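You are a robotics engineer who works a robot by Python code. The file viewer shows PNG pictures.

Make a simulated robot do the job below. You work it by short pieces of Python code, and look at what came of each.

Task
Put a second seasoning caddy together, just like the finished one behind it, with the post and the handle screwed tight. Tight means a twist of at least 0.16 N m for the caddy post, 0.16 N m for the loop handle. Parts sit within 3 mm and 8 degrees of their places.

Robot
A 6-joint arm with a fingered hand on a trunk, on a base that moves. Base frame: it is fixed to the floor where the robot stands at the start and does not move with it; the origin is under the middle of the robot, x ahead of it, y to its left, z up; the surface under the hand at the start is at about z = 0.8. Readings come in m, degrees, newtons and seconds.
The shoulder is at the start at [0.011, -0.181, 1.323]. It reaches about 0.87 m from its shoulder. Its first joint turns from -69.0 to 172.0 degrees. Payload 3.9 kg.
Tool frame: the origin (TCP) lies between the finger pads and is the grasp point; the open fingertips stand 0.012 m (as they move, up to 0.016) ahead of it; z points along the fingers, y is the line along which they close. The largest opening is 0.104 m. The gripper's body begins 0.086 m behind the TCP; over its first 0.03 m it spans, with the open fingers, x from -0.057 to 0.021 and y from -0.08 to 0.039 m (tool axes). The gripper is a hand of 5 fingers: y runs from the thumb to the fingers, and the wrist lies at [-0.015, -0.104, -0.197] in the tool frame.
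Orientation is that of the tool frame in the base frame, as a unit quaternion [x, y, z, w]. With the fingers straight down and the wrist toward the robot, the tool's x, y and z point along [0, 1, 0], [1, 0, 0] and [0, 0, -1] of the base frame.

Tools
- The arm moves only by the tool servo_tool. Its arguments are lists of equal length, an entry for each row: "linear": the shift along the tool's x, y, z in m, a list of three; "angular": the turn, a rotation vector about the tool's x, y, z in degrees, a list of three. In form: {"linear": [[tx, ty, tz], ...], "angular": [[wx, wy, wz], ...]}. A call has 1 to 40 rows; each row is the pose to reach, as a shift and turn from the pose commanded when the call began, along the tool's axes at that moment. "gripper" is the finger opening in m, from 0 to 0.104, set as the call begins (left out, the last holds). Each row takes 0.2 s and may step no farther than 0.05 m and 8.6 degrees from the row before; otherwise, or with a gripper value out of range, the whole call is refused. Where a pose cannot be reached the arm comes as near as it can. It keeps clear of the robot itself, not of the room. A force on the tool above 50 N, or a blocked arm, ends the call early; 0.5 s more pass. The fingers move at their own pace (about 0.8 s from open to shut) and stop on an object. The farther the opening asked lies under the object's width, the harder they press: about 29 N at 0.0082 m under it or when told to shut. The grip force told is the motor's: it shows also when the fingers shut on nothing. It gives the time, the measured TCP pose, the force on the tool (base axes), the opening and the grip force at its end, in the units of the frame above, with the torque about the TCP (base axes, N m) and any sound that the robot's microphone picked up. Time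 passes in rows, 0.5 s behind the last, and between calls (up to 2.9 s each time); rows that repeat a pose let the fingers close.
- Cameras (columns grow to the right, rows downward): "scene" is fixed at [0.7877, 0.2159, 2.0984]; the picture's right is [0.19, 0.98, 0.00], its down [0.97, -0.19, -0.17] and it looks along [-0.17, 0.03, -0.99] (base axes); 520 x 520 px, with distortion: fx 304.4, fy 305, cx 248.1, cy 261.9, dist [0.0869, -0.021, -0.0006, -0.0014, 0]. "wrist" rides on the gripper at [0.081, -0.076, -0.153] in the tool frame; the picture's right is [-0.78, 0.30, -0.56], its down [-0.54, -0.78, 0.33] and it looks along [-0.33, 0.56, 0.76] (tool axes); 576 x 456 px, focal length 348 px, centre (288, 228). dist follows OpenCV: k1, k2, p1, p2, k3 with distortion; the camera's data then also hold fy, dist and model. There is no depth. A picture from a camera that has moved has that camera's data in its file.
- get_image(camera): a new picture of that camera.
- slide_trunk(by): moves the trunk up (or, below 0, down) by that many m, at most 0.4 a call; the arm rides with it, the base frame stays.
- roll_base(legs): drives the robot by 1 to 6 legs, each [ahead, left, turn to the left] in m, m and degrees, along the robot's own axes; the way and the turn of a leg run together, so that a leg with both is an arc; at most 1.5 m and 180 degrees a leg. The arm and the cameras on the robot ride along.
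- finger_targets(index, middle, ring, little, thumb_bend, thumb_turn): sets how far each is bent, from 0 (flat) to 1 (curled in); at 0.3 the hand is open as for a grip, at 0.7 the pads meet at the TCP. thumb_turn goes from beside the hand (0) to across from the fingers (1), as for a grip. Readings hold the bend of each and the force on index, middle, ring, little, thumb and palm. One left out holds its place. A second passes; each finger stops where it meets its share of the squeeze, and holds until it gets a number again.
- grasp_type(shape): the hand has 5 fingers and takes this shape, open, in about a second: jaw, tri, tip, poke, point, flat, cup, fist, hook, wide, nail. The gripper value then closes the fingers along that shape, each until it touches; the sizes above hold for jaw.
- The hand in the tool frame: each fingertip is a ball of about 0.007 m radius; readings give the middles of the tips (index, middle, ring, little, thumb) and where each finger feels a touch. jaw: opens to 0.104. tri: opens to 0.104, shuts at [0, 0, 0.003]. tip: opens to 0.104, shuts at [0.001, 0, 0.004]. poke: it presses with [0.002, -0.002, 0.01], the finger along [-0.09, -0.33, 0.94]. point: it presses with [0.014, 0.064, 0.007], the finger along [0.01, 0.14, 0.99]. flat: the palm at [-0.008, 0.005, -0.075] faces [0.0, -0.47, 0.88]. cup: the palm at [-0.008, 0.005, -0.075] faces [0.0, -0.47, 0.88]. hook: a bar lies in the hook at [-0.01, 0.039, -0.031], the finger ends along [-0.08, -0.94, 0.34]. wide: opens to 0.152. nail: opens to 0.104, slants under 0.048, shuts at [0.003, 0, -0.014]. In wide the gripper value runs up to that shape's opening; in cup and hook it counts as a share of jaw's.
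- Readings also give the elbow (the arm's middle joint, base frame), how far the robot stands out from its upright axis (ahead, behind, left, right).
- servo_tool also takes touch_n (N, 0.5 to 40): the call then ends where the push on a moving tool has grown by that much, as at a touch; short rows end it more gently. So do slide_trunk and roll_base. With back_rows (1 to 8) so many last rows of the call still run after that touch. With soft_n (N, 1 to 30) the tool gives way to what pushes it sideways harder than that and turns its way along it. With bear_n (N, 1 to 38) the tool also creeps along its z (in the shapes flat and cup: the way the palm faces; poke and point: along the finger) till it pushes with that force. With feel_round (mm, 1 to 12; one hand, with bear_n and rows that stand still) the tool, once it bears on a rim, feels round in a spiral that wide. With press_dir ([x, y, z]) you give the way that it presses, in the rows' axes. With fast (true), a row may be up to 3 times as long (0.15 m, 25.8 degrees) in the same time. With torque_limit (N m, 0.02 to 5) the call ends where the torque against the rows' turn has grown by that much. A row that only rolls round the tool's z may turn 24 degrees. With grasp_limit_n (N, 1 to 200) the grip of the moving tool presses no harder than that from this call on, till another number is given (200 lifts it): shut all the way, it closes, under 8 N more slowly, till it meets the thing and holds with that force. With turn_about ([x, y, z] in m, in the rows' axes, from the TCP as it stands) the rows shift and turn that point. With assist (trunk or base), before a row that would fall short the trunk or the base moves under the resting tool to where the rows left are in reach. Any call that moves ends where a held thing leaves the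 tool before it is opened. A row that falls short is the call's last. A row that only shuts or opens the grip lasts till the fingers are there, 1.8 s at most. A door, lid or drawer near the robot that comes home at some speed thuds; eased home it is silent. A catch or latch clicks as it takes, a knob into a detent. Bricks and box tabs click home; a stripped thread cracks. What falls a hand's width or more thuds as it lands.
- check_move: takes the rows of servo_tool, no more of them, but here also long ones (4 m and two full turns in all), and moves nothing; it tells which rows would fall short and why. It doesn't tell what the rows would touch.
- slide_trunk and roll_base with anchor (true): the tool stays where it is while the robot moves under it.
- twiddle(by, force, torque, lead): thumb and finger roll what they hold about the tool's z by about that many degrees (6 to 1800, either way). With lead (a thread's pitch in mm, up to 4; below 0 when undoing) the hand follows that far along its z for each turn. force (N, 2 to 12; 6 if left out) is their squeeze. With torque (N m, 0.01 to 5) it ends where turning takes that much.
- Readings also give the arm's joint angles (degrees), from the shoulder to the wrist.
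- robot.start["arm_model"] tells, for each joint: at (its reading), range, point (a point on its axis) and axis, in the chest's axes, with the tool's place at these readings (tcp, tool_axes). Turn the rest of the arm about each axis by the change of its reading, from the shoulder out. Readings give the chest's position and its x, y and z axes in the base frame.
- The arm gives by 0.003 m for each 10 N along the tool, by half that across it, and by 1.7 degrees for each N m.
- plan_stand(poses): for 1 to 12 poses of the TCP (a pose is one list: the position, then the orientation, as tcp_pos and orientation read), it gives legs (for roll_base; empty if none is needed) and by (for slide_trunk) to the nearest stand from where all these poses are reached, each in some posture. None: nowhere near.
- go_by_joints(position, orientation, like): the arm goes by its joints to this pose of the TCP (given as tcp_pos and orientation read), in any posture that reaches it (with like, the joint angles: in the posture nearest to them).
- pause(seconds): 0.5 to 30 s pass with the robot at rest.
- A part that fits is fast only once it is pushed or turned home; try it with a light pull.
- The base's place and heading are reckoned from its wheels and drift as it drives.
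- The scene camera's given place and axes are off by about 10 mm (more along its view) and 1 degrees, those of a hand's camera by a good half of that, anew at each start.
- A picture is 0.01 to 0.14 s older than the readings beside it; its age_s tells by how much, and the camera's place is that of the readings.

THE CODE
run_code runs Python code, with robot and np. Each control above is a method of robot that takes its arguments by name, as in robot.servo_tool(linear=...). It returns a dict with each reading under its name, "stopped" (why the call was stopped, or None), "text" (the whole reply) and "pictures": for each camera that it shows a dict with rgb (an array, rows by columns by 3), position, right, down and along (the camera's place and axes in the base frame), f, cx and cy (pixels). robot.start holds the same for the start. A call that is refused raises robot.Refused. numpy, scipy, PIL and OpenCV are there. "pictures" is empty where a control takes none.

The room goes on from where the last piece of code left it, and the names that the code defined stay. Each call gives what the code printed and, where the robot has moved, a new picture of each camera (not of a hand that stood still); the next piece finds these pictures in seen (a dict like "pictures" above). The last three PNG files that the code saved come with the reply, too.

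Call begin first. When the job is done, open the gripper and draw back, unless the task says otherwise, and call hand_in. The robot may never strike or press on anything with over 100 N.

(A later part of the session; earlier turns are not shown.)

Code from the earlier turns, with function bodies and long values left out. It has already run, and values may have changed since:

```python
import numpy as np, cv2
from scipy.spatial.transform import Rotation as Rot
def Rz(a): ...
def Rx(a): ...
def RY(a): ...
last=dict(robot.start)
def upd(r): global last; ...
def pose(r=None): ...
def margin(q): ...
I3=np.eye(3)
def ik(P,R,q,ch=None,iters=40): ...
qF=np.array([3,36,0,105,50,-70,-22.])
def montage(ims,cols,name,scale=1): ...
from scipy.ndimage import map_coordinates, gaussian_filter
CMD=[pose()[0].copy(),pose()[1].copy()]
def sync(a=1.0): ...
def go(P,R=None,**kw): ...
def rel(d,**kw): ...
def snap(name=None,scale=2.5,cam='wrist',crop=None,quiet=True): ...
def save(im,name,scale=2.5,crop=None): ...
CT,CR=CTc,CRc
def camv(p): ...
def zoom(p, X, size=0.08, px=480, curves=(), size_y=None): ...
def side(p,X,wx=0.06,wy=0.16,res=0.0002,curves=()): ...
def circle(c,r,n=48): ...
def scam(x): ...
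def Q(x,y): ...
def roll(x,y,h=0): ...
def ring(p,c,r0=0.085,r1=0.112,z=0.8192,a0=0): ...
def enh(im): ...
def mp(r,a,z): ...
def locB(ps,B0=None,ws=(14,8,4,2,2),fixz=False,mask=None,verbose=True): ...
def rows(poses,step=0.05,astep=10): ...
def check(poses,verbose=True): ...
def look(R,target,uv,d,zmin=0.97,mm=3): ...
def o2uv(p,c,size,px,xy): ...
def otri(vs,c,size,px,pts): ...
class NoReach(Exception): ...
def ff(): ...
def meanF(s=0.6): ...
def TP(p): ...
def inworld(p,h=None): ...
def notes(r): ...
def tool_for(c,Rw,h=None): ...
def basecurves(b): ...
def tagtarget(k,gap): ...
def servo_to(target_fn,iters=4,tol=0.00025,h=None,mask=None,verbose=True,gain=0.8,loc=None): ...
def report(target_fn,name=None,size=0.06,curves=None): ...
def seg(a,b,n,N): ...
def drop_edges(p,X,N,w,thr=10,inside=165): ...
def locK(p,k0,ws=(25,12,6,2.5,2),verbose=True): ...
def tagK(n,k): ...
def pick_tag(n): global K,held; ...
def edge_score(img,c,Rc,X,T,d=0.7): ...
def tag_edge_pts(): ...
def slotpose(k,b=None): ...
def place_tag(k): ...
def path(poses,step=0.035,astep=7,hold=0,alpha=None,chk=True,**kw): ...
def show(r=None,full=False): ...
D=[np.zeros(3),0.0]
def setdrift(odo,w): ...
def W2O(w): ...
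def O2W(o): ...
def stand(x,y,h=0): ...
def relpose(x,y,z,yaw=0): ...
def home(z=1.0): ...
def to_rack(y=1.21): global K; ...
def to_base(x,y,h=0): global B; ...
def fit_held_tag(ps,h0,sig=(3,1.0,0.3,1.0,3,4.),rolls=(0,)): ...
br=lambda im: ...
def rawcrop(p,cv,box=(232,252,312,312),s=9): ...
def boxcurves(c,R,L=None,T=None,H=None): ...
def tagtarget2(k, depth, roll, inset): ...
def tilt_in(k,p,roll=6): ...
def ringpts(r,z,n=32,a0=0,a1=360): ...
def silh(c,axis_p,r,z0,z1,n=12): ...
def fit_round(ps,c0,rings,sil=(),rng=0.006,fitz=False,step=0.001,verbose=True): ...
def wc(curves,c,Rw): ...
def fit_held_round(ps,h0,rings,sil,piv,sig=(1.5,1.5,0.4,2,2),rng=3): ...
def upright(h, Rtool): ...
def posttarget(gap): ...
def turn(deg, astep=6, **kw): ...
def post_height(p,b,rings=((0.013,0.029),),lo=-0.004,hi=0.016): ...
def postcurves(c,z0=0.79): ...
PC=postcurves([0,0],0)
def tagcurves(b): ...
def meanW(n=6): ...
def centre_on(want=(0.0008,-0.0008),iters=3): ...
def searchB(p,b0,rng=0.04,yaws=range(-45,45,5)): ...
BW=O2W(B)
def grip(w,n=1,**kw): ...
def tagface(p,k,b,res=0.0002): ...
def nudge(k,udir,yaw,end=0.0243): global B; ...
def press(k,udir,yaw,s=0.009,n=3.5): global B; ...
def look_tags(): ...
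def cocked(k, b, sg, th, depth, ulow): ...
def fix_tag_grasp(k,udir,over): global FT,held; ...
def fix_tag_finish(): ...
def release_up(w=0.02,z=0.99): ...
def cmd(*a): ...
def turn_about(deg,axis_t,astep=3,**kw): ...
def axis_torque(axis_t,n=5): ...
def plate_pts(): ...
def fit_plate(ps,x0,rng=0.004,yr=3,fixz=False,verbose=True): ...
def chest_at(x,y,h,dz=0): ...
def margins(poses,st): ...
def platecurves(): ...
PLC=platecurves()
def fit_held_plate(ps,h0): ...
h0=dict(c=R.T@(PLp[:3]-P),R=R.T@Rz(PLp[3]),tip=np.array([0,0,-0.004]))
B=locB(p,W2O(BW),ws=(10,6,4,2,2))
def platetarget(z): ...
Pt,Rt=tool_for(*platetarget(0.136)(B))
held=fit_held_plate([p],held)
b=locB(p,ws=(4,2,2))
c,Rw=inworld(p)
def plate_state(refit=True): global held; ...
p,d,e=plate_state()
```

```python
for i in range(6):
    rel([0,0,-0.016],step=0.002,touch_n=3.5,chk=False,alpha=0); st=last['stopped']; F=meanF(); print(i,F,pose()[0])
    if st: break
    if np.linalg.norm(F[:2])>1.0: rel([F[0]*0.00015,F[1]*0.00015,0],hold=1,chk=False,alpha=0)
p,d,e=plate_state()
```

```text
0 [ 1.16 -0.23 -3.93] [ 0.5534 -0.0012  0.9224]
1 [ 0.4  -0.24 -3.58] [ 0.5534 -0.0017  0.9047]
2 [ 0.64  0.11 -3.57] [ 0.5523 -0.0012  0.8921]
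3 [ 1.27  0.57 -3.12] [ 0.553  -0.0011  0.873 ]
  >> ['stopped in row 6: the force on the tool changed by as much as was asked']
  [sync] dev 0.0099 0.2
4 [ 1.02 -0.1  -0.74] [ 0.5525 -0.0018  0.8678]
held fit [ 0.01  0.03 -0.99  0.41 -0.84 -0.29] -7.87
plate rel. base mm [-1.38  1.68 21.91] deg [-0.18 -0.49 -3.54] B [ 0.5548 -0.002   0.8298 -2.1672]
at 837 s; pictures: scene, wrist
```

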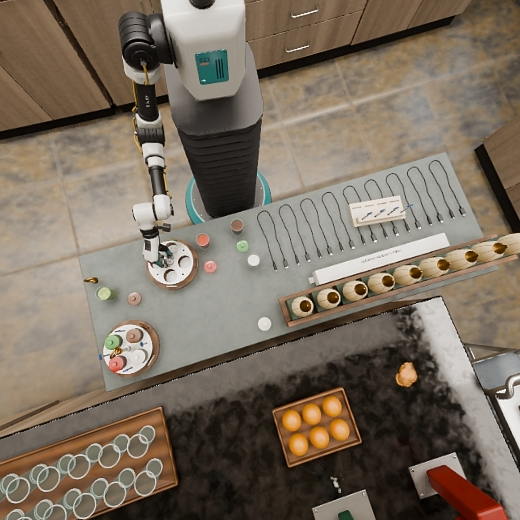

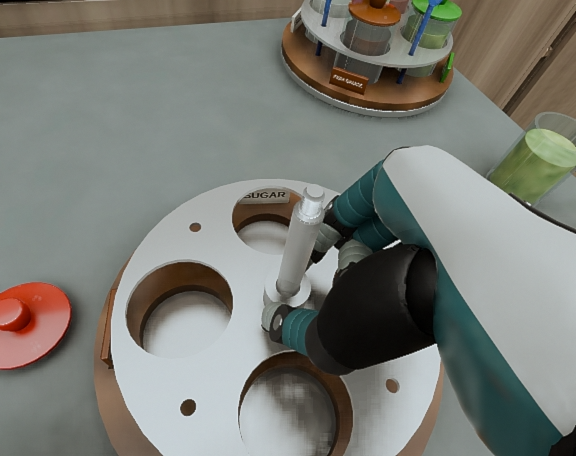

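```python
B=np.array([0.554,-0.0004,0.8193,-4.55])
at=held['c']+held['R']@[0,0,0.011]
for i in range(3):
    p=snap(); x=fit_plate([p],[B[0],B[1],0.8525,B[3]-0.5],rng=0.001,yr=1.5); err=B[3]-x[3]; print('yaw err',err)
    if abs(err)<0.3: break
    turn_about(-err,at,chk=False,hold=2)
grip(0.044,n=3); print(meanF(),last['finger forces'])
rel([0,0,0.02],step=0.005,touch_n=3); assert not last['stopped']
go([CMD[0][0],CMD[0][1],0.97],touch_n=3); assert not last['stopped']
go([B[0]-0.04,B[1]-0.06,1.0],RY(10),hold=2); p=snap(); x=fit_plate([p],[B[0],B[1],0.8525,B[3]],rng=0.002,yr=1.5)
save(zoom(p,B[:3]+[0,0,0.02],0.24,800,[(c,(0,255,255)) for c in basecurves(B)]+tagcurves(B)+wc(PLC,x[:3],Rz(x[3]))),'a.png',1)
```

```text
plate [ 0.5534 -0.0004  0.8519 -5.6959] score 5.8
yaw err 1.145859271460381
plate [ 0.5531  0.0001  0.8527 -5.4154] score 6.1
yaw err 0.865438030677125
plate [ 0.5534 -0.0011  0.8524 -2.335 ] score 5.8
yaw err -2.215019812628534
[ 0.39  0.11 -0.15] [0.0, 0.0, 0.0, 0.0, 0.0, 0.1]
plate [ 0.5534 -0.0003  0.8514 -3.6601] score 9.7
at 850 s; pictures: scene, wrist, a.png
```

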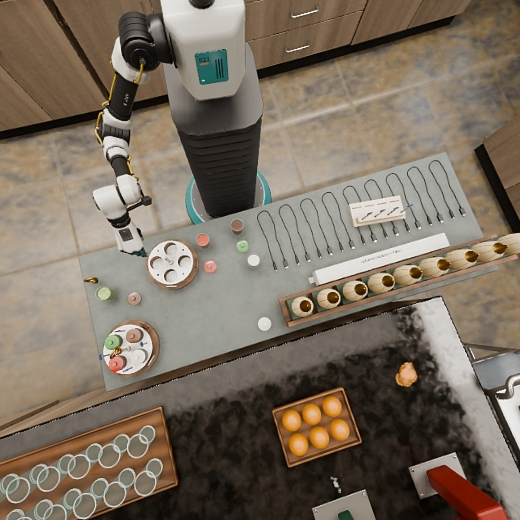

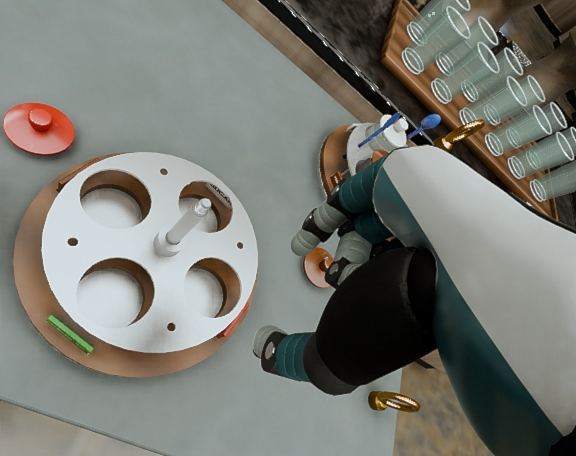

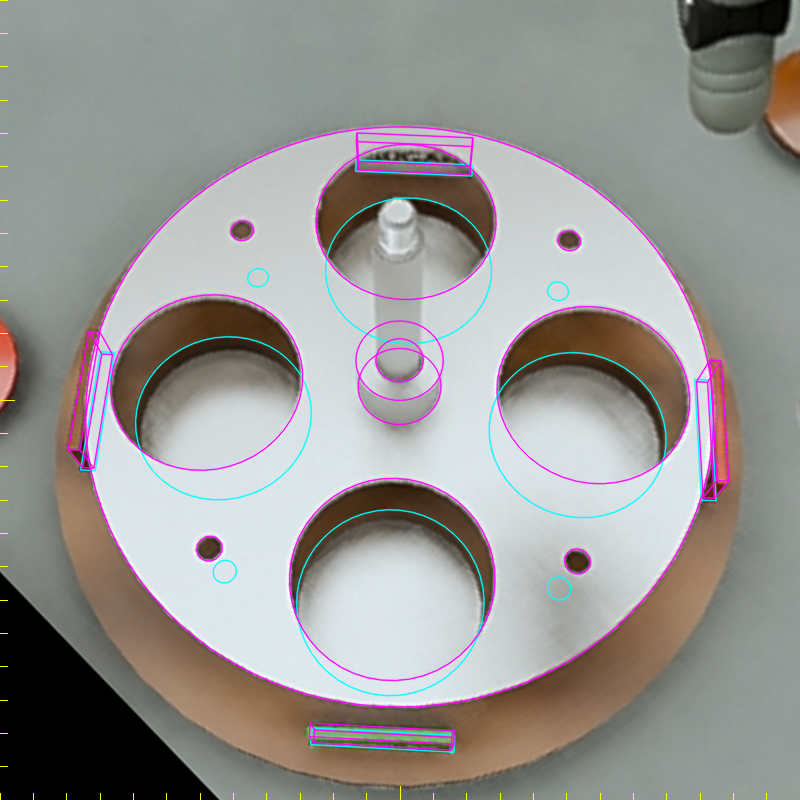

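```python
setdrift(B,BW); PYAW=x[3]-B[3]
home(1.02); upd(robot.grasp_type(shape='tri')); grip(0.075)
stand(0.08,0.06,0)
J=W2O([0.596,-0.297,0.848]); vj=[]
for R,uv,d in [(RY(-45),(200,200),0.25),(RY(30),(190,230),0.25),(RY(0)@Rx(-12),(200,170),0.24)]:
    q=look(R,J,uv,d,0.965)
    if q: vj.append(q)
J=fit_round(vj,J,[(0.0232,0)],rng=0.008,fitz=True)
montage([side(q,[J[0],J[1],0.835],0.08,0.16,0.00022) for q in vj],3,'a.png')
```

```text
base [0.1074, 0.0576, 4.0] None []
CHECK would fall short: row 3, 4 (row 3: the arm can't take that pose from this posture; short by 0.017 m and 4.0 degrees; no clear posture reaches the last pose from here; it does with the base -0.071 m ahead and 0.071 to the left; it does with the tool turned by [-15.0, 0.0, -3.0] degrees about the base axes; with assist the robot looks for a place from which the rows are in reach)
skip [ 0.4878 -0.3261  0.9675]
fit [ 0.6514 -0.2613  0.8556] shift [-1.2  1.5  7.6] score 5.9
at 861 s; pictures: scene, wrist, a.png
```

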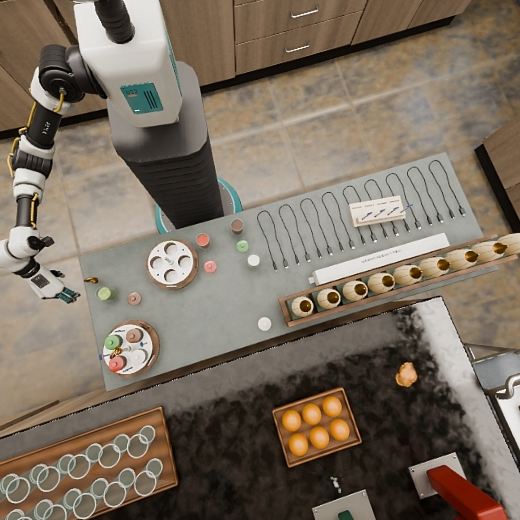

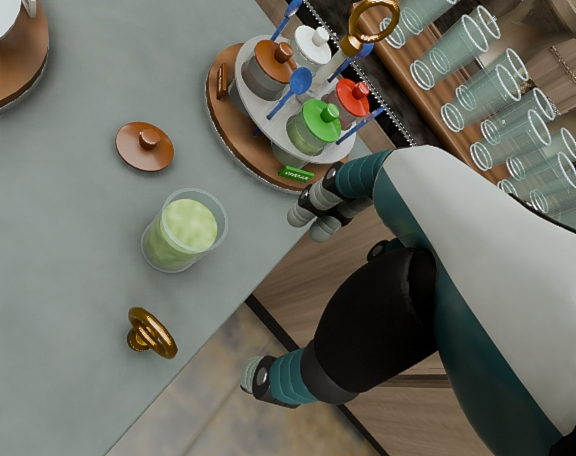

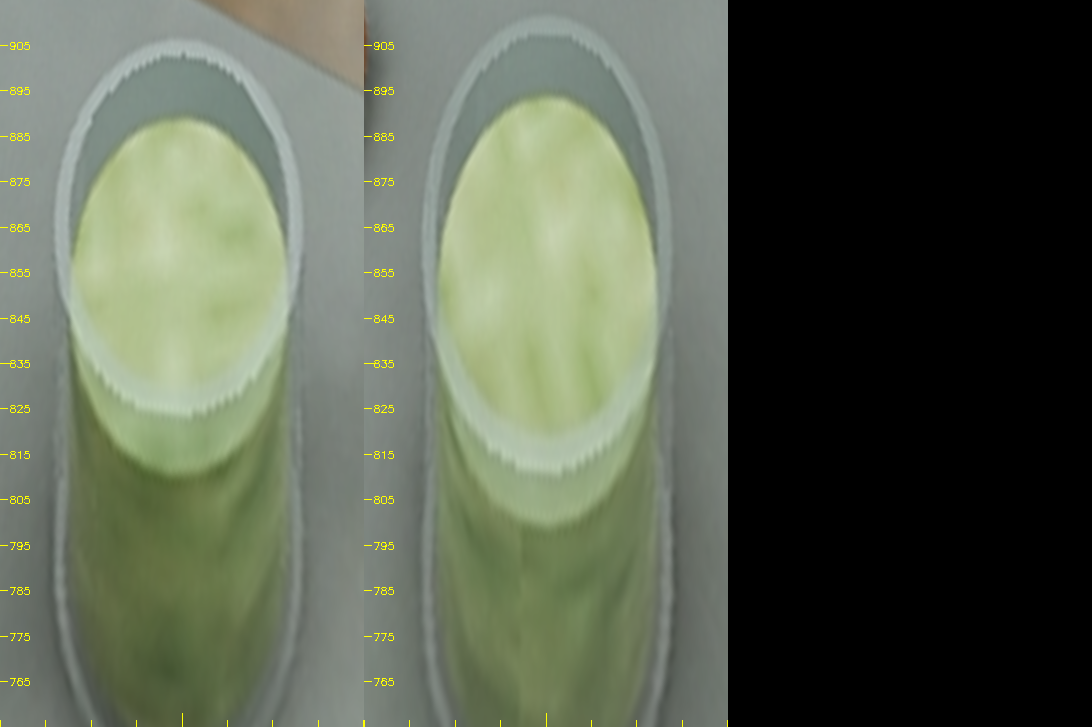

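```python
def scan_ring(ps,c,rs,zs):
    imgs=[gaussian_filter(p['rgb'].astype(float),(0.5,0.5,0)) for p in ps]; cams=[camv(p) for p in ps]; out=[]
    for r in rs:
        X,T=ringpts(r,0,48)
        for z in zs: out.append((np.mean([edge_score(im,cc,Rc,X+[c[0],c[1],z],T).mean() for im,(cc,Rc) in zip(imgs,cams)]),r,z))
    return np.round(max(out),4)
for it in range(2):
    s=scan_ring(vj,J,np.arange(0.022,0.0255,0.0002),np.arange(0.848,0.860,0.0005)); print(s); J=fit_round(vj,[J[0],J[1],s[2]],[(s[1],0)],rng=0.001,fitz=True)
print(scan_ring(vj,J,np.arange(0.0258,0.028,0.0002),np.arange(0.862,0.876,0.0005)),scan_ring(vj,J,np.arange(0.023,0.0252,0.0002),np.arange(0.862,0.876,0.0005)),scan_ring(vj,J,np.arange(0.0255,0.028,0.0002),np.arange(0.792,0.805,0.0005)))
JC=[circle([0,0,0],0.0268),circle([0,0,0.070],0.0268),circle([0,0,0.070],0.0242),circle([0,0,0.056],0.0236)]
montage([zoom(q,[J[0],J[1],0.835],0.1,500,wc(JC,[J[0],J[1],0.798],I3)) for q in vj],2,'a.png')
```

```text
[6.997  0.0238 0.855 ]
fit [ 0.6519 -0.2615  0.8543] shift [ 0.5 -0.1 -0.7] score 6.9
[7.1575 0.024  0.8545]
fit [ 0.652  -0.2616  0.8539] shift [ 0.1 -0.1 -0.6] score 6.9
[5.5769 0.0272 0.8705] [5.3734 0.024  0.8705] [3.5933 0.0271 0.8   ]
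at 861 s; pictures: a.png
```

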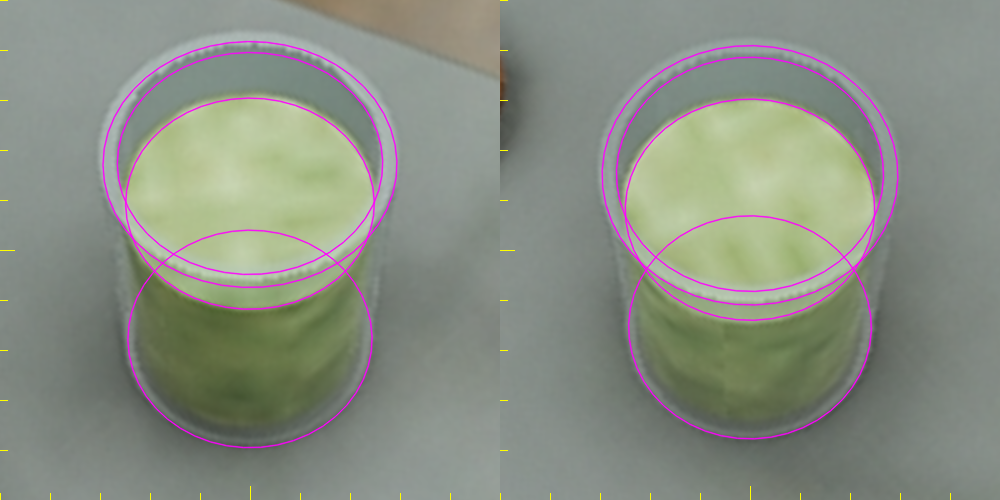

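```python
JC=[circle([0,0,0],0.027),circle([0,0,0.0725],0.027),circle([0,0,0.0725],0.024),circle([0,0,0.056],0.0239)]
jrings=[(0.0239,0.056),(0.0271,0.0725),(0.024,0.0725)]
ZT=0.798
def pick_jar(xy,yaw,rng=0.005):
    global held,h0
    if last['shape']!='tri': upd(robot.grasp_type(shape='tri'))
    grip(0.072); R=RY(yaw); j=np.array([xy[0],xy[1],ZT])
    path([([j[0],j[1],0.97],R),([j[0],j[1],0.915],R)],hold=2); p=snap(); j=fit_round([p],j,jrings,rng=rng)
    off=CMD[0]-TP(p)[0]; go(j+[0,0,0.0625]+off-R@[0,0.0005,0],touch_n=3,hold=2,alpha=0); assert not last['stopped']
    p0=snap(); j=fit_round([p0],j,jrings,rng=0.002); P,Rt=TP(p0); print('jar in tool',Rt.T@(j-P))
    grip(0.0,n=6,grasp_limit_n=15); ff(); print(meanF(),last['grip_force'])
    assert last['grip_force']>10
    h0=dict(c=Rt.T@(j-P),R=Rt.T.copy(),tip=np.zeros(3))
    rel([0,0,0.012],step=0.003,hold=1); print(meanF()); assert last['gripper_width']>0.04
    rel([0,0,0.03],step=0.01,hold=2); p1=snap(); held=fit_held_jar([p1],h0); ff()
    montage([zoom(p0,j+[0,0,0.04],0.1,400,wc(JC,j,I3)),zoom(p1,inworld(p1)[0]+[0,0,0.04],0.1,400,[]),zoom(p1,inworld(p1)[0]+[0,0,0.04],0.1,400,wc(JC,*inworld(p1)))],3,'a.png')
def fit_held_jar(ps,h0):
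    cl=h0['R'].T@(CT-h0['c']); a=np.degrees(np.arctan2(cl[1],cl[0]))
    return fit_held_round(ps,h0,[(0.0239,0.056,40),(0.0271,0.0725,24),(0.024,0.0725,24),(0.0268,0.001,24,a-100,a+70)],[(0.027,0.004,0.05,8)],0.06,sig=(1.5,1.5,0.5,2,2))
JG=O2W([J[0],J[1],ZT]); go([CMD[0][0],CMD[0][1],0.99]); pick_jar(J,0)
```

```text
fit [ 0.6523 -0.2621  0.798 ] shift [ 0.3 -0.6  0. ] score 5.6
fit [ 0.6531 -0.2621  0.798 ] shift [0.8 0.  0. ] score 4.5
jar in tool [0.0001 0.0008 0.0622]
w 0.0459 g 15.0 ff [6.9, 6.7, 0.0, 0.1, 13.9, 0.0] tips [[0.0082, 0.0307, 0.0039], [-0.0092, 0.0293, 0.0046], [-0.0001, -0.0319, 0.0029]]
[-0.13 -0.18  0.25] 15.4
[-0.38  0.09 -1.61]
held fit [-1.27  0.55  0.04  0.64 -1.9 ] -4.69
w 0.0448 g 15.1 ff [7.5, 6.6, 0.1, 0.1, 13.7, 0.0] tips [[0.0082, 0.0307, 0.0039], [-0.0092, 0.0293, 0.0046], [0.0012, -0.0328, 0.0025]]
at 873 s; pictures: scene, wrist, a.png
```

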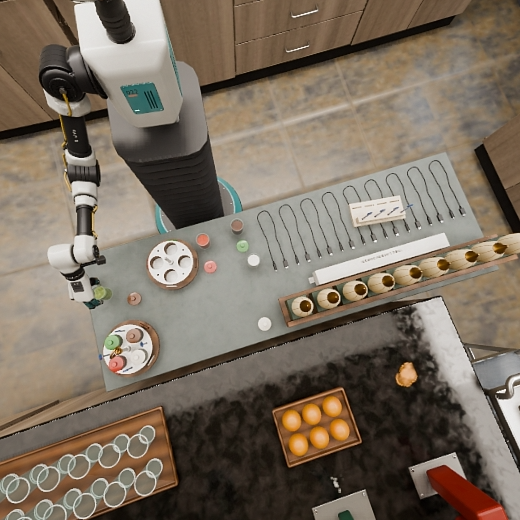

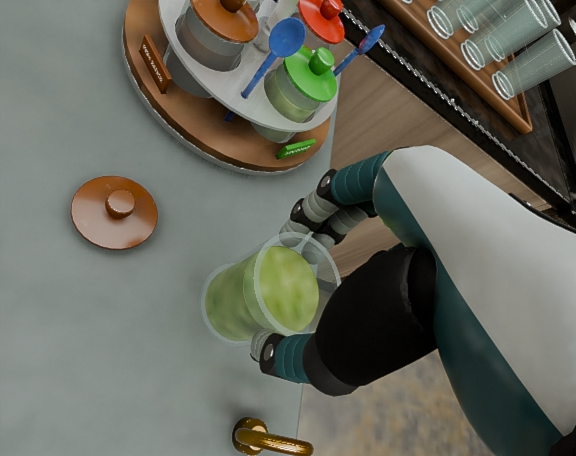

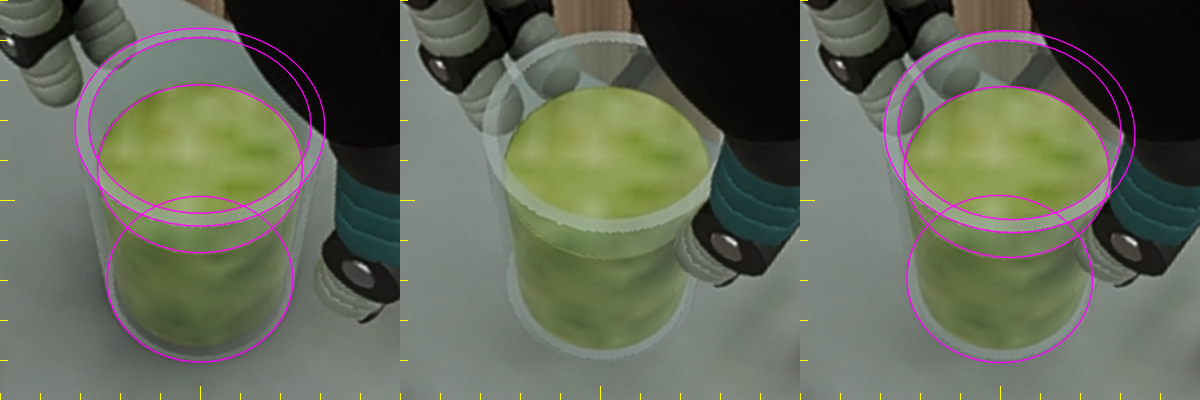

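```python
ZP=0.852
def locP(p,x0=None,rng=0.002,yr=1.5,verbose=False):
    return fit_plate([p],PP if x0 is None else x0,rng=rng,yr=yr,verbose=verbose)
def B_from(x): return np.array([x[0],x[1],0.8192,x[3]-PYAW])
def arrive(st,view=None):
    global PP,B
    stand(*st)
    if view is not None: go(*view(),step=0.025,astep=5,hold=2)
    p=snap(); b=W2O(BW); PP=fit_plate([p],[b[0],b[1],ZP,b[3]+PYAW],rng=0.016,yr=1.5); PP=fit_plate([p],PP,rng=0.001,yr=0); B=B_from(PP); setdrift(B,BW); return p
def hole(k,x): return np.array(x[:3])+Rz(x[3]+90*k)@[0.056,0,0]
def jar_hover(k,yaw):
    global held,PP,Rjar
    Rjar=upright(held,RY(yaw)); Pt,Rt=tool_for(hole(k,PP)+[0,0,0.012],Rjar)
    path([([Pt[0],Pt[1],1.02],Rt),(Pt,Rt)],step=0.02,astep=5,hold=2)
    p=snap(); held=fit_held_jar([p],h0); Rjar=upright(held,RY(yaw))
    p=servo_to(lambda x:(hole(k,x)+[0,0,0.004],Rjar),5,tol=0.0004,loc=locP); PP=p['B']
    save(zoom(p,hole(k,PP)+[0,0,0.02],0.12,600,wc(JC,*inworld(p))+[(c,(0,255,255)) for c in wc(PLC,PP[:3],Rz(PP[3]))]),'a.png',1)
    return p
go([CMD[0][0],CMD[0][1],0.97],step=0.02); go(*relpose(0.52,-0.33,1.025),step=0.02)
arrive((-0.04,0.36,0),lambda:(W2O([0.46,-0.06,1.025]),RY(-10)))
p=jar_hover(2,-60)
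```

```text
base [-0.0353, 0.3358, 5.4] None []
plate [ 0.5537  0.0039  0.8516 -3.2453] score 9.0
plate [ 0.5537  0.0039  0.8516 -3.2453] score 9.0
held fit [-1.39  0.83 -0.02  1.08 -1.42] -5.56
  err mm [ 1.29 -1.84 -8.66] deg [-0.41 -0.06 -0.15]
  err mm [ 0.01  0.39 -2.77] deg [-0.43 -0.07 -0.12]
  err mm [-0.5  -1.11 -0.52] deg [-0.44 -0.05 -0.16]
  err mm [ 0.59 -0.37 -0.16] deg [-0.41 -0.1  -0.14]
  err mm [-0.44  0.77  0.49] deg [-0.39 -0.08 -0.11]
at 887 s; pictures: scene, wrist, a.png
```

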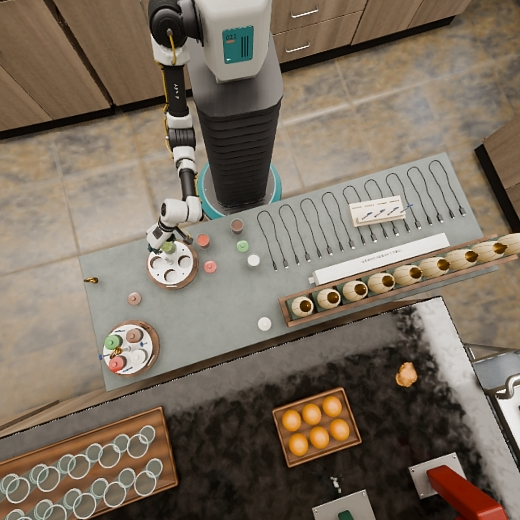

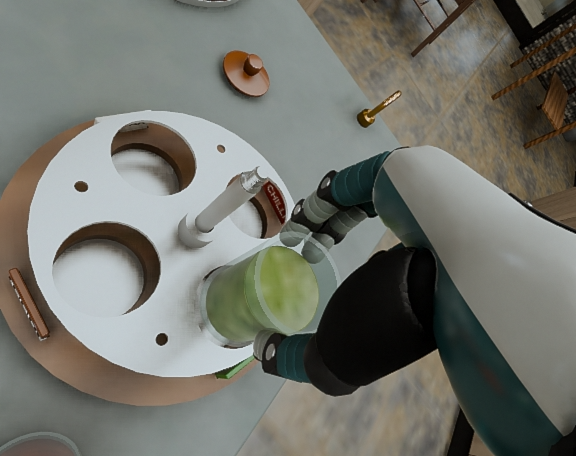

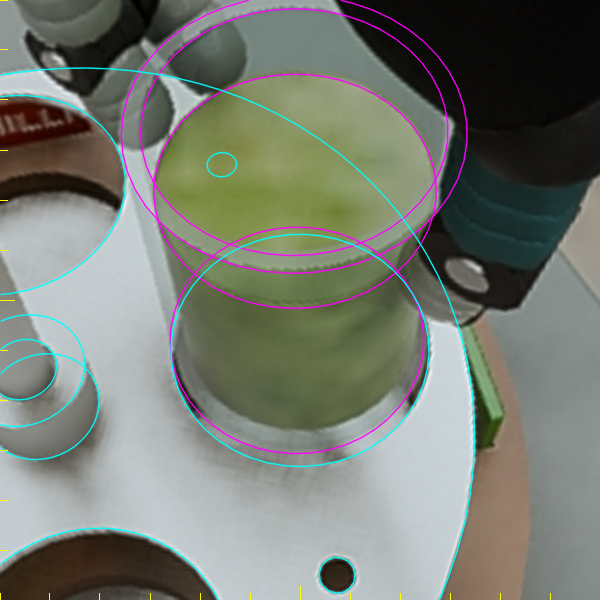

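```python
def jar_state(k,refit=False):
    global held,PP
    p=snap(); PP=locP(p); 
    if refit: held=fit_held_jar([p],h0)
    c,Rw=inworld(p); d=c-hole(k,PP); db=c-hole(k,B_from(PP)); print('jar foot - plate hole mm',(d*1e3).round(2),'tilt',np.degrees(Rw[:2,2]).round(1),'plate',PP); return p,d
rel(p['err']*[0.5,0.5,0]+[0,0,-0.002],hold=1,alpha=0,chk=False)
rel([0,0,-0.012],step=0.0015,touch_n=2.5,chk=False,alpha=0); print(meanF()); p,d=jar_state(2)
```

```text
[ 0.08 -0.02 -1.53]
jar foot - plate hole mm [ 0.45 -0.35 -9.65] tilt [ 0.1 -0.4] plate [ 0.5526  0.0037  0.8517 -3.2923]
at 890 s; pictures: scene, wrist
```

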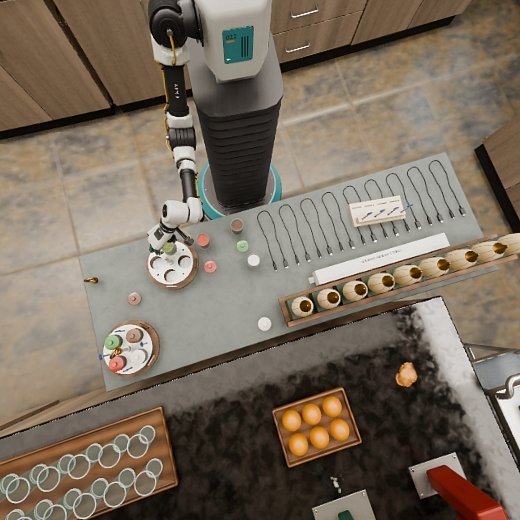

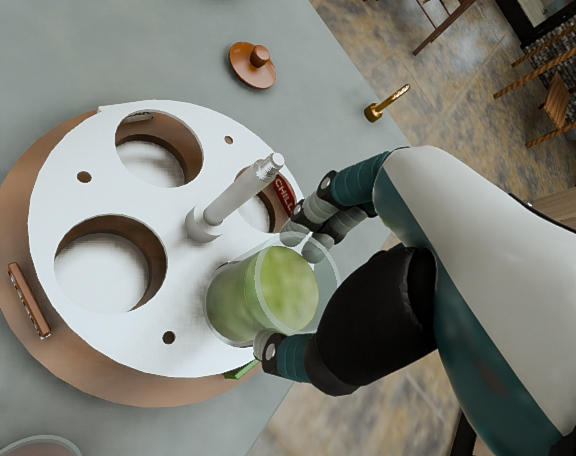

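```python
def jar_down(k,d):
    sh=hole(k,B_from(PP))-hole(k,PP)-d; sh[2]=0
    rel(sh*0.9+[0,0,-0.027-d[2]],step=0.003,touch_n=3,chk=False,alpha=0,hold=1); print(meanF())
    if not last['stopped']: rel([0,0,-0.02],step=0.0015,touch_n=3,chk=False,alpha=0); print(meanF())
    ff(); return jar_state(k)
p,d=jar_down(2,d)
```

```text
[ 0.03  0.21 -1.69]
  >> ['stopped in row 8: the force on the tool changed by as much as was asked']
  [sync] dev 0.0130 0.3
[-0.08 -0.44 -1.82]
w 0.0435 g 14.5 ff [7.3, 7.1, 0.1, 0.0, 14.2, 0.1] tips [[0.0096, 0.0298, 0.0041], [-0.0092, 0.0293, 0.0046], [-0.0011, -0.0312, 0.0033]]
jar foot - plate hole mm [  0.02   1.19 -35.84] tilt [ 0.1 -0.4] plate [ 0.5537  0.0044  0.8528 -3.6825]
at 894 s; pictures: scene, wrist
```

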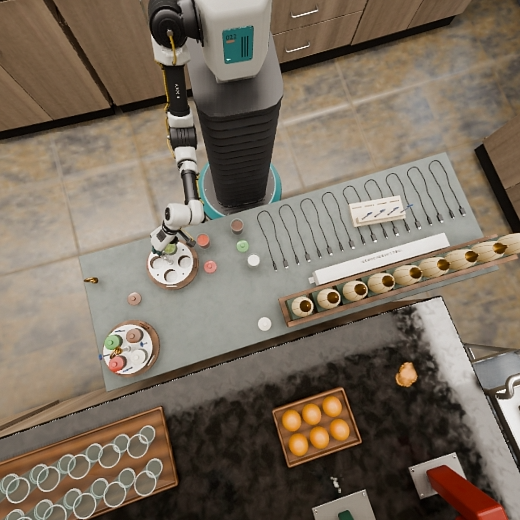

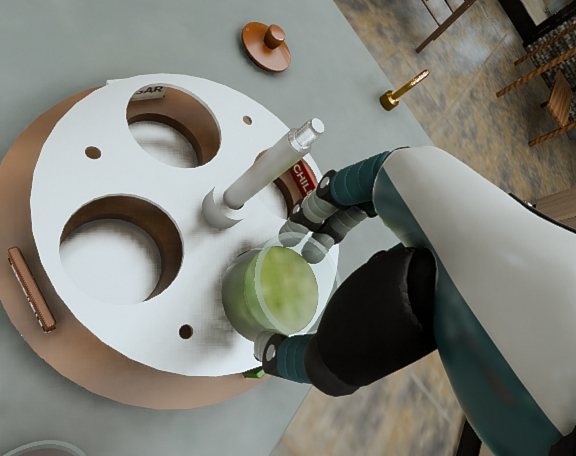

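```python
rel([0,-0.0002,-0.012],step=0.0015,touch_n=3.5,chk=False,alpha=0); print(meanF()); p,d=jar_state(2)
```

```text
>> ['stopped in row 8: the force on the tool changed by as much as was asked']
  [sync] dev 0.0037 0.3
[-0.19  0.7  -0.03]
jar foot - plate hole mm [ -0.42   0.08 -42.76] tilt [ 0.1 -0.4] plate [ 0.5532  0.0038  0.8517 -3.6114]
at 897 s; pictures: scene, wrist
```

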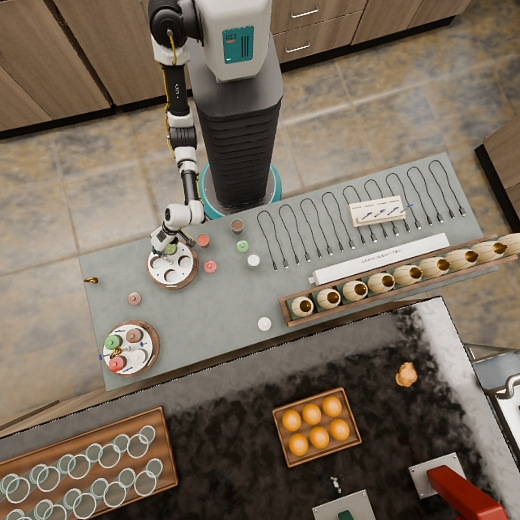

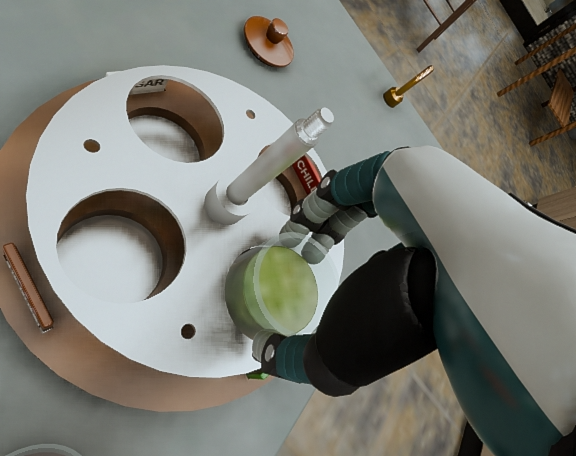

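```python
PYAW=0.55; B=B_from(PP); setdrift(B,BW)
release_up(0.066,1.0); home(1.02)
stand(-0.07,0.58,0)
go(W2O([0.42,0.22,0.99]),RY(5),hold=2); p=snap()
JB=fit_round([p],W2O([0.410,0.270,ZT]),jrings,rng=0.012); JWh=fit_round([p],W2O([0.5715,0.312,ZT]),jrings,rng=0.012); print(O2W(JB),O2W(JWh)); JWw=O2W(JWh)
pick_jar(JB,5)
```

```text
after opening [0.07 0.07 0.07] [0.0, 0.0, 0.0, 0.1, 0.1, 0.1]
base [-0.0866, 0.557, 5.3] None []
fit [0.4255 0.2901 0.798 ] shift [ 5.7 -0.9  0. ] score 6.7
fit [0.5784 0.3447 0.798 ] shift [ 1.3 -2.   0. ] score 5.1
[0.4156 0.2686 0.798 ] [0.5726 0.3099 0.798 ]
fit [0.4258 0.2899 0.798 ] shift [ 0.2 -0.3  0. ] score 6.5
fit [0.4264 0.2896 0.798 ] shift [ 0.6 -0.3  0. ] score 5.8
jar in tool [-0.0004 -0.0001  0.0622]
w 0.0455 g 15.3 ff [7.2, 6.7, 0.0, 0.1, 14.2, 0.1] tips [[0.0086, 0.0288, 0.0042], [-0.0079, 0.0287, 0.0045], [0.0, -0.0328, 0.0029]]
[-0.6  -0.01 -0.04] 14.7
[ 0.28 -0.11 -1.66]
held fit [-0.18 -0.09  0.03  1.3  -1.3 ] -5.65
w 0.0439 g 15.0 ff [7.2, 7.2, 0.0, 0.0, 14.4, 0.1] tips [[0.0086, 0.0288, 0.0042], [-0.009, 0.029, 0.0042], [-0.0005, -0.0325, 0.0028]]
at 923 s; pictures: scene, wrist, a.png
```

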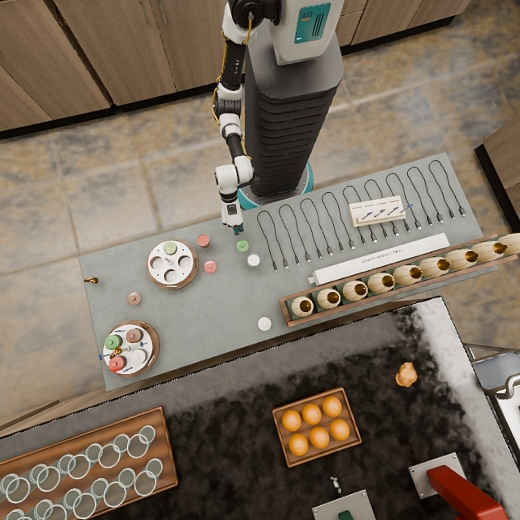

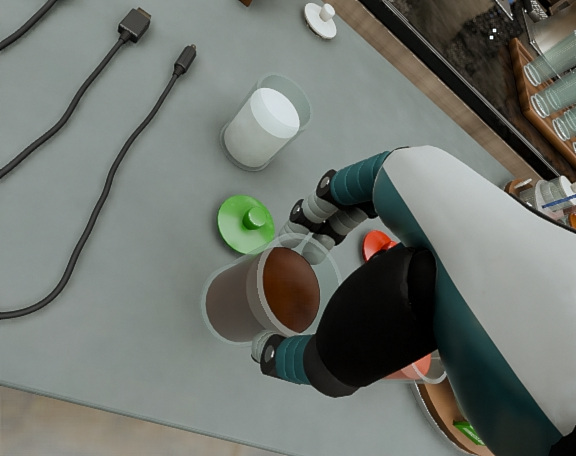

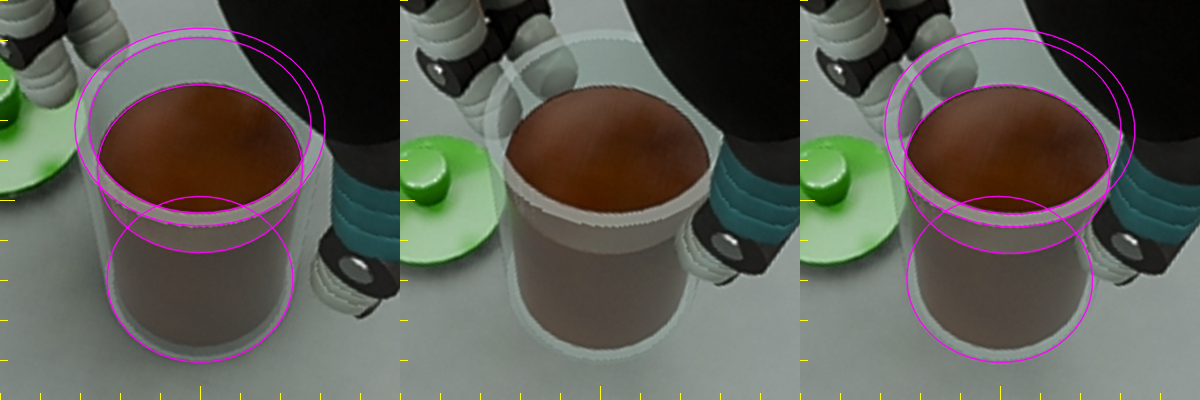

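```python
go([CMD[0][0],CMD[0][1],0.97],step=0.02); go(*relpose(0.52,-0.33,1.025),step=0.02)
def edge_x(y): return 0.3825-0.1038*(y+0.176)
def stand_ok(x,y,h,m=0.05):
    for c in ((0.135,0.175),(0.135,-0.175),(-0.22,0.175),(-0.22,-0.175)):
        w=np.array([x,y,0])+Rz(h)@[c[0],c[1],0]
        if w[0]>edge_x(w[1])-m: return False
    return min(np.hypot(x-0.44,y+0.375),np.hypot(x-0.27,y-1.235))>0.284+0.06
def best_stand(posesW,hs,n=3):
    out=[]; c=np.mean([P for P,R in posesW],0)
    ps=[(W2O(P),Rz(D[1])@R) for P,R in posesW]
    for h in hs:
        for rx in (0.42,0.47,0.52,0.57):
            for ry in (-0.25,-0.32,-0.39,-0.46):
                s=c-Rz(h)@[rx,ry,0]
                if not stand_ok(s[0],s[1],h): continue
                ch=chest_at(s[0],s[1],h); ms=[]
                for P,R in ps:
                    q,e=ik(P,R,qF,ch,iters=25); ms.append(min(margin(q),75-q[1],q[3]-25,q[1]+8) if e<1e-3 else -1)
                    if ms[-1]<0: break
                out.append((round(min(ms),1),round(s[0],3),round(s[1],3),h,rx,ry))
    return sorted(out,reverse=True)[:n]
hw=hole(1,BW); print(hw)
for yaw in (130,138): print(yaw,best_stand([([hw[0],hw[1],z],RY(yaw)) for z in (1.02,0.87)],(45,60,75)))
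```

```text
[0.5272 0.0277 0.8192]
130 [(np.float64(26.8), np.float64(0.029), np.float64(-0.325), 75, 0.47, -0.39), (np.float64(24.8), np.float64(-0.039), np.float64(-0.307), 75, 0.47, -0.46), (np.float64(24.0), np.float64(0.096), np.float64(-0.343), 75, 0.47, -0.32)]
138 [(np.float64(20.7), np.float64(0.029), np.float64(-0.325), 75, 0.47, -0.39), (np.float64(19.3), np.float64(0.096), np.float64(-0.343), 75, 0.47, -0.32), (np.float64(18.1), np.float64(-0.039), np.float64(-0.307), 75, 0.47, -0.46)]
at 925 s; pictures: scene, wrist
```

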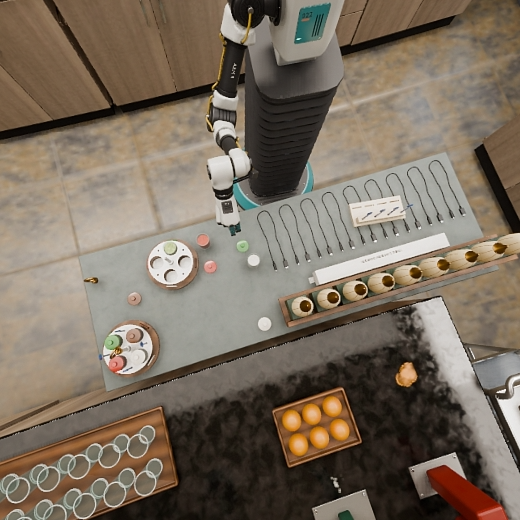

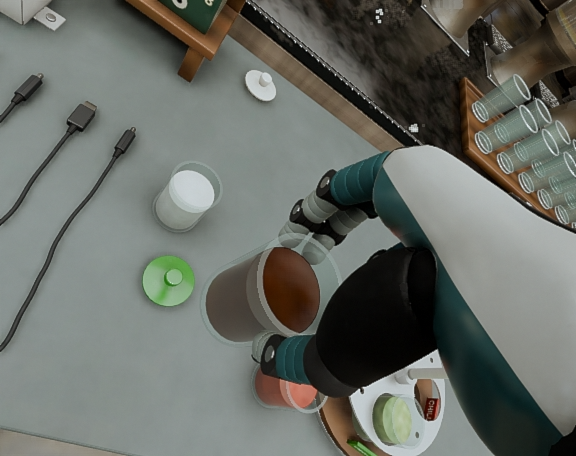

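```python
def roll(x,y,h=0):
    bx,by,bh=last['robot x, y, heading']; dh=h-bh
    if abs(dh)<3: legs=[[*(Rz(-bh)@[x-bx,y-by,0])[:2],dh]]
    elif dh>0: legs=[[*(Rz(-bh)@[x-bx,y-by,0])[:2],0],[0,0,dh]]
    else: legs=[[0,0,dh],[*(Rz(-h)@[x-bx,y-by,0])[:2],0]]
    out=[]
    for l in legs:
        n=int(np.ceil(max(np.hypot(l[0],l[1]),1e-6)/1.45)); out+=[[float(v)/n for v in l]]*n
    r=upd(robot.roll_base(legs=out)); sync(1)
    print('base',r['robot x, y, heading'],'asked',np.round([x,y,h],3),r['stopped'],notes(r)); return r
go(*relpose(0.52,-0.33,1.04))
stand(0.02,-0.32,75); ff()
go(W2O([0.54,-0.06,1.03]),RY(120+D[1]),step=0.025,astep=5,hold=2); p=snap(); b=W2O(BW)
PP=fit_plate([p],[b[0],b[1],ZP,b[3]+PYAW],rng=0.025,yr=3); B=B_from(PP); setdrift(B,BW)
save(zoom(p,PP[:3],0.24,600,wc(PLC,PP[:3],Rz(PP[3]))),'b.png',1)
```

```text
base [0.0731, -0.3101, 80.8] asked [ 0.082 -0.33  79.889] None []
w 0.0436 g 14.5 ff [7.6, 7.5, 0.1, 0.0, 13.9, 0.1] tips [[0.0086, 0.0288, 0.0042], [-0.0079, 0.0296, 0.0043], [-0.0005, -0.0325, 0.0028]]
CHECK would fall short: row 4, 5 (row 4: the arm can't take that pose from this posture; short by 0.029 m and 6.0 degrees; the last pose is in reach with the trunk moved by -0.4 m; with assist the robot looks for a place from which the rows are in reach)
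Traceback (most recent call last):
  File "code112", line 14, in <module>
    go(W2O([0.54,-0.06,1.03]),RY(120+D[1]),step=0.025,astep=5,hold=2); p=snap(); b=W2O(BW)
    ~~^^^^^^^^^^^^^^^^^^^^^^^^^^^^^^^^^^^^^^^^^^^^^^^^^^^^^^^^^^^^^^^
  File "code14", line 24, in go
    def go(P,R=None,**kw): return path([(P,R)],**kw)
                                  ~~~~^^^^^^^^^^^^^^
  File "code47", line 10, in path
    if chk and not check(poses): raise NoReach()
                                 ^^^^^^^^^^^^^^^
NoReach
at 935 s; pictures: scene, wrist
```

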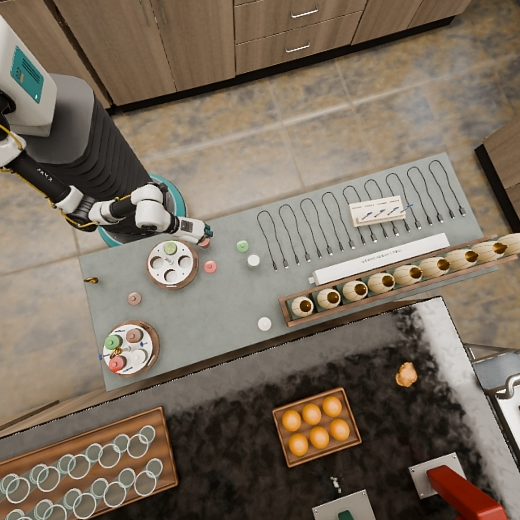

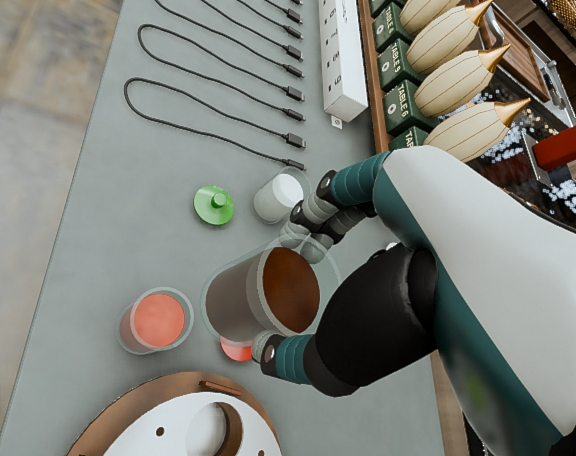

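```python
go(W2O([0.54,0.03,1.02]),RY(133+D[1]),step=0.025,astep=5,hold=2); p=snap(); b=W2O(BW); show()
PP=fit_plate([p],[b[0],b[1],ZP,b[3]+PYAW],rng=0.025,yr=3); B=B_from(PP); setdrift(B,BW)
save(zoom(p,PP[:3],0.24,600,wc(PLC,PP[:3],Rz(PP[3]))),'b.png',1)
```

```text
t 938.0 P [0.5703 0.0615 1.0183] rpy [ -0.3  -0.  137.9] F [0.0, 0.4, -1.5] M [0.03, 0.02, 0.04] w 0.0437 g 15.4 q [18, 53, 0, 91, 83, -86, -53]
plate [ 0.5442  0.01    0.8514 -2.9228] score 8.5
at 938 s; pictures: scene, wrist, b.png
```

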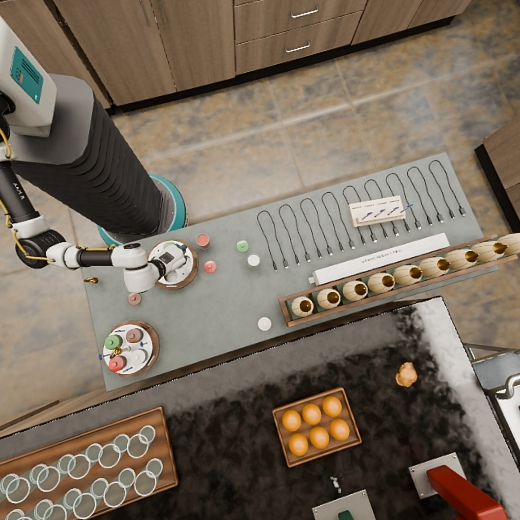

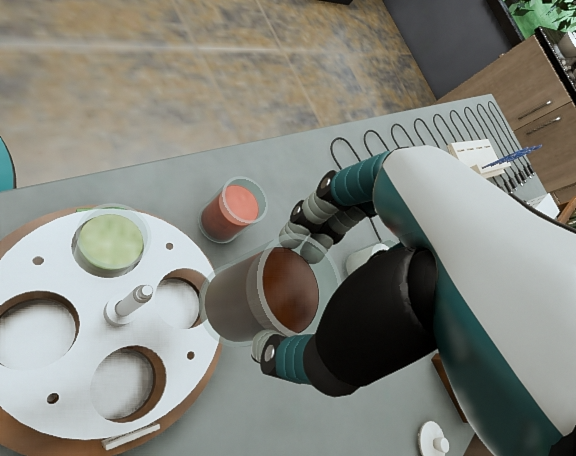

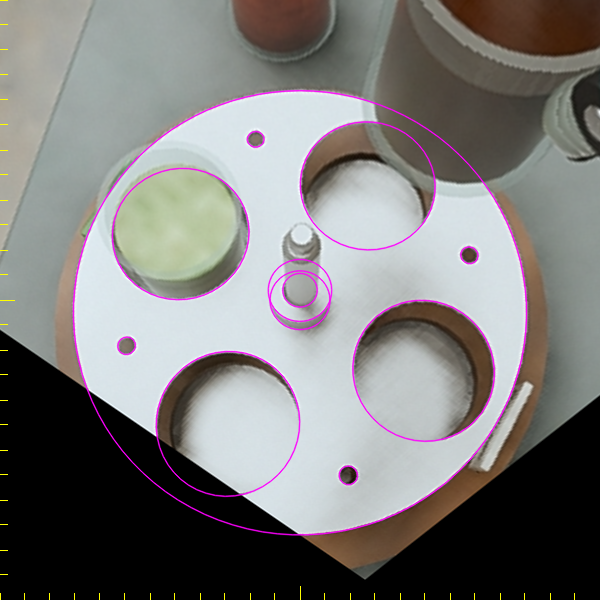

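```python
def jar_hover(k,yaw):
    global held,PP,Rjar
    Rjar=upright(held,RY(yaw)); Pt,Rt=tool_for(hole(k,PP)+[0,0,0.012],Rjar)
    path([([Pt[0],Pt[1],1.02],Rt),(Pt,Rt)],step=0.02,astep=5,hold=2)
    p=snap(); held=fit_held_jar([p],h0); Rjar=upright(held,RY(yaw))
    p=servo_to(lambda x:(hole(k,x)+[0,0,0.005],Rjar),4,tol=0.0005,loc=locP,gain=0.7); PP=p['B']
    return p
def jar_insert(k,p):
    rel(p['err']*[0.5,0.5,0]+[0,0,-0.002],hold=1,alpha=0,chk=False)
    rel([0,0,-0.012],step=0.0015,touch_n=2.5,chk=False,alpha=0); print(meanF()); p,d=jar_state(k)
    if d[2]<-0.005:
        p,d=jar_down(k,d)
        if -0.041<d[2]<-0.0345:
            rel([0,0,-0.012],step=0.0015,touch_n=3.5,chk=False,alpha=0); print(meanF()); p,d=jar_state(k)
    save(zoom(p,hole(k,PP)+[0,0,0.01],0.12,500,wc(JC,*inworld(p))+[(c,(0,255,255)) for c in wc(PLC,PP[:3],Rz(PP[3]))]),'a.png',1)
    return p,d
p=jar_hover(1,138+D[1]); p,d=jar_insert(1,p)
```

```text
held fit [-0.74  0.93  0.07  1.14 -0.63] -6.07
  err mm [-1.    3.36 -5.64] deg [0.37 0.47 0.25]
  err mm [ 0.08  0.39 -1.14] deg [0.48 0.47 0.25]
  err mm [-0.34  0.73 -0.98] deg [0.47 0.49 0.33]
  err mm [ 0.58  0.18 -0.22] deg [0.44 0.44 0.3 ]
[-0.11 -0.07 -1.36]
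jar foot - plate hole mm [-0.38  0.89 -8.43] tilt [-0.5  0.5] plate [ 0.5441  0.0098  0.8529 -3.4288]
[-0.11 -0.26 -1.53]
  >> ['stopped in row 14: the force on the tool changed by as much as was asked']
  [sync] dev 0.0036 0.4
[-0.58  0.5   0.05]
w 0.0431 g 15.3 ff [7.3, 7.8, 0.0, 0.1, 14.2, 0.0] tips [[0.0094, 0.0278, 0.0031], [-0.0092, 0.0275, 0.0041], [-0.0003, -0.0315, 0.0032]]
jar foot - plate hole mm [  0.39  -0.31 -42.95] tilt [-0.4  0.4] plate [ 0.544   0.0103  0.8521 -3.8843]
at 952 s; pictures: scene, wrist, a.png
```

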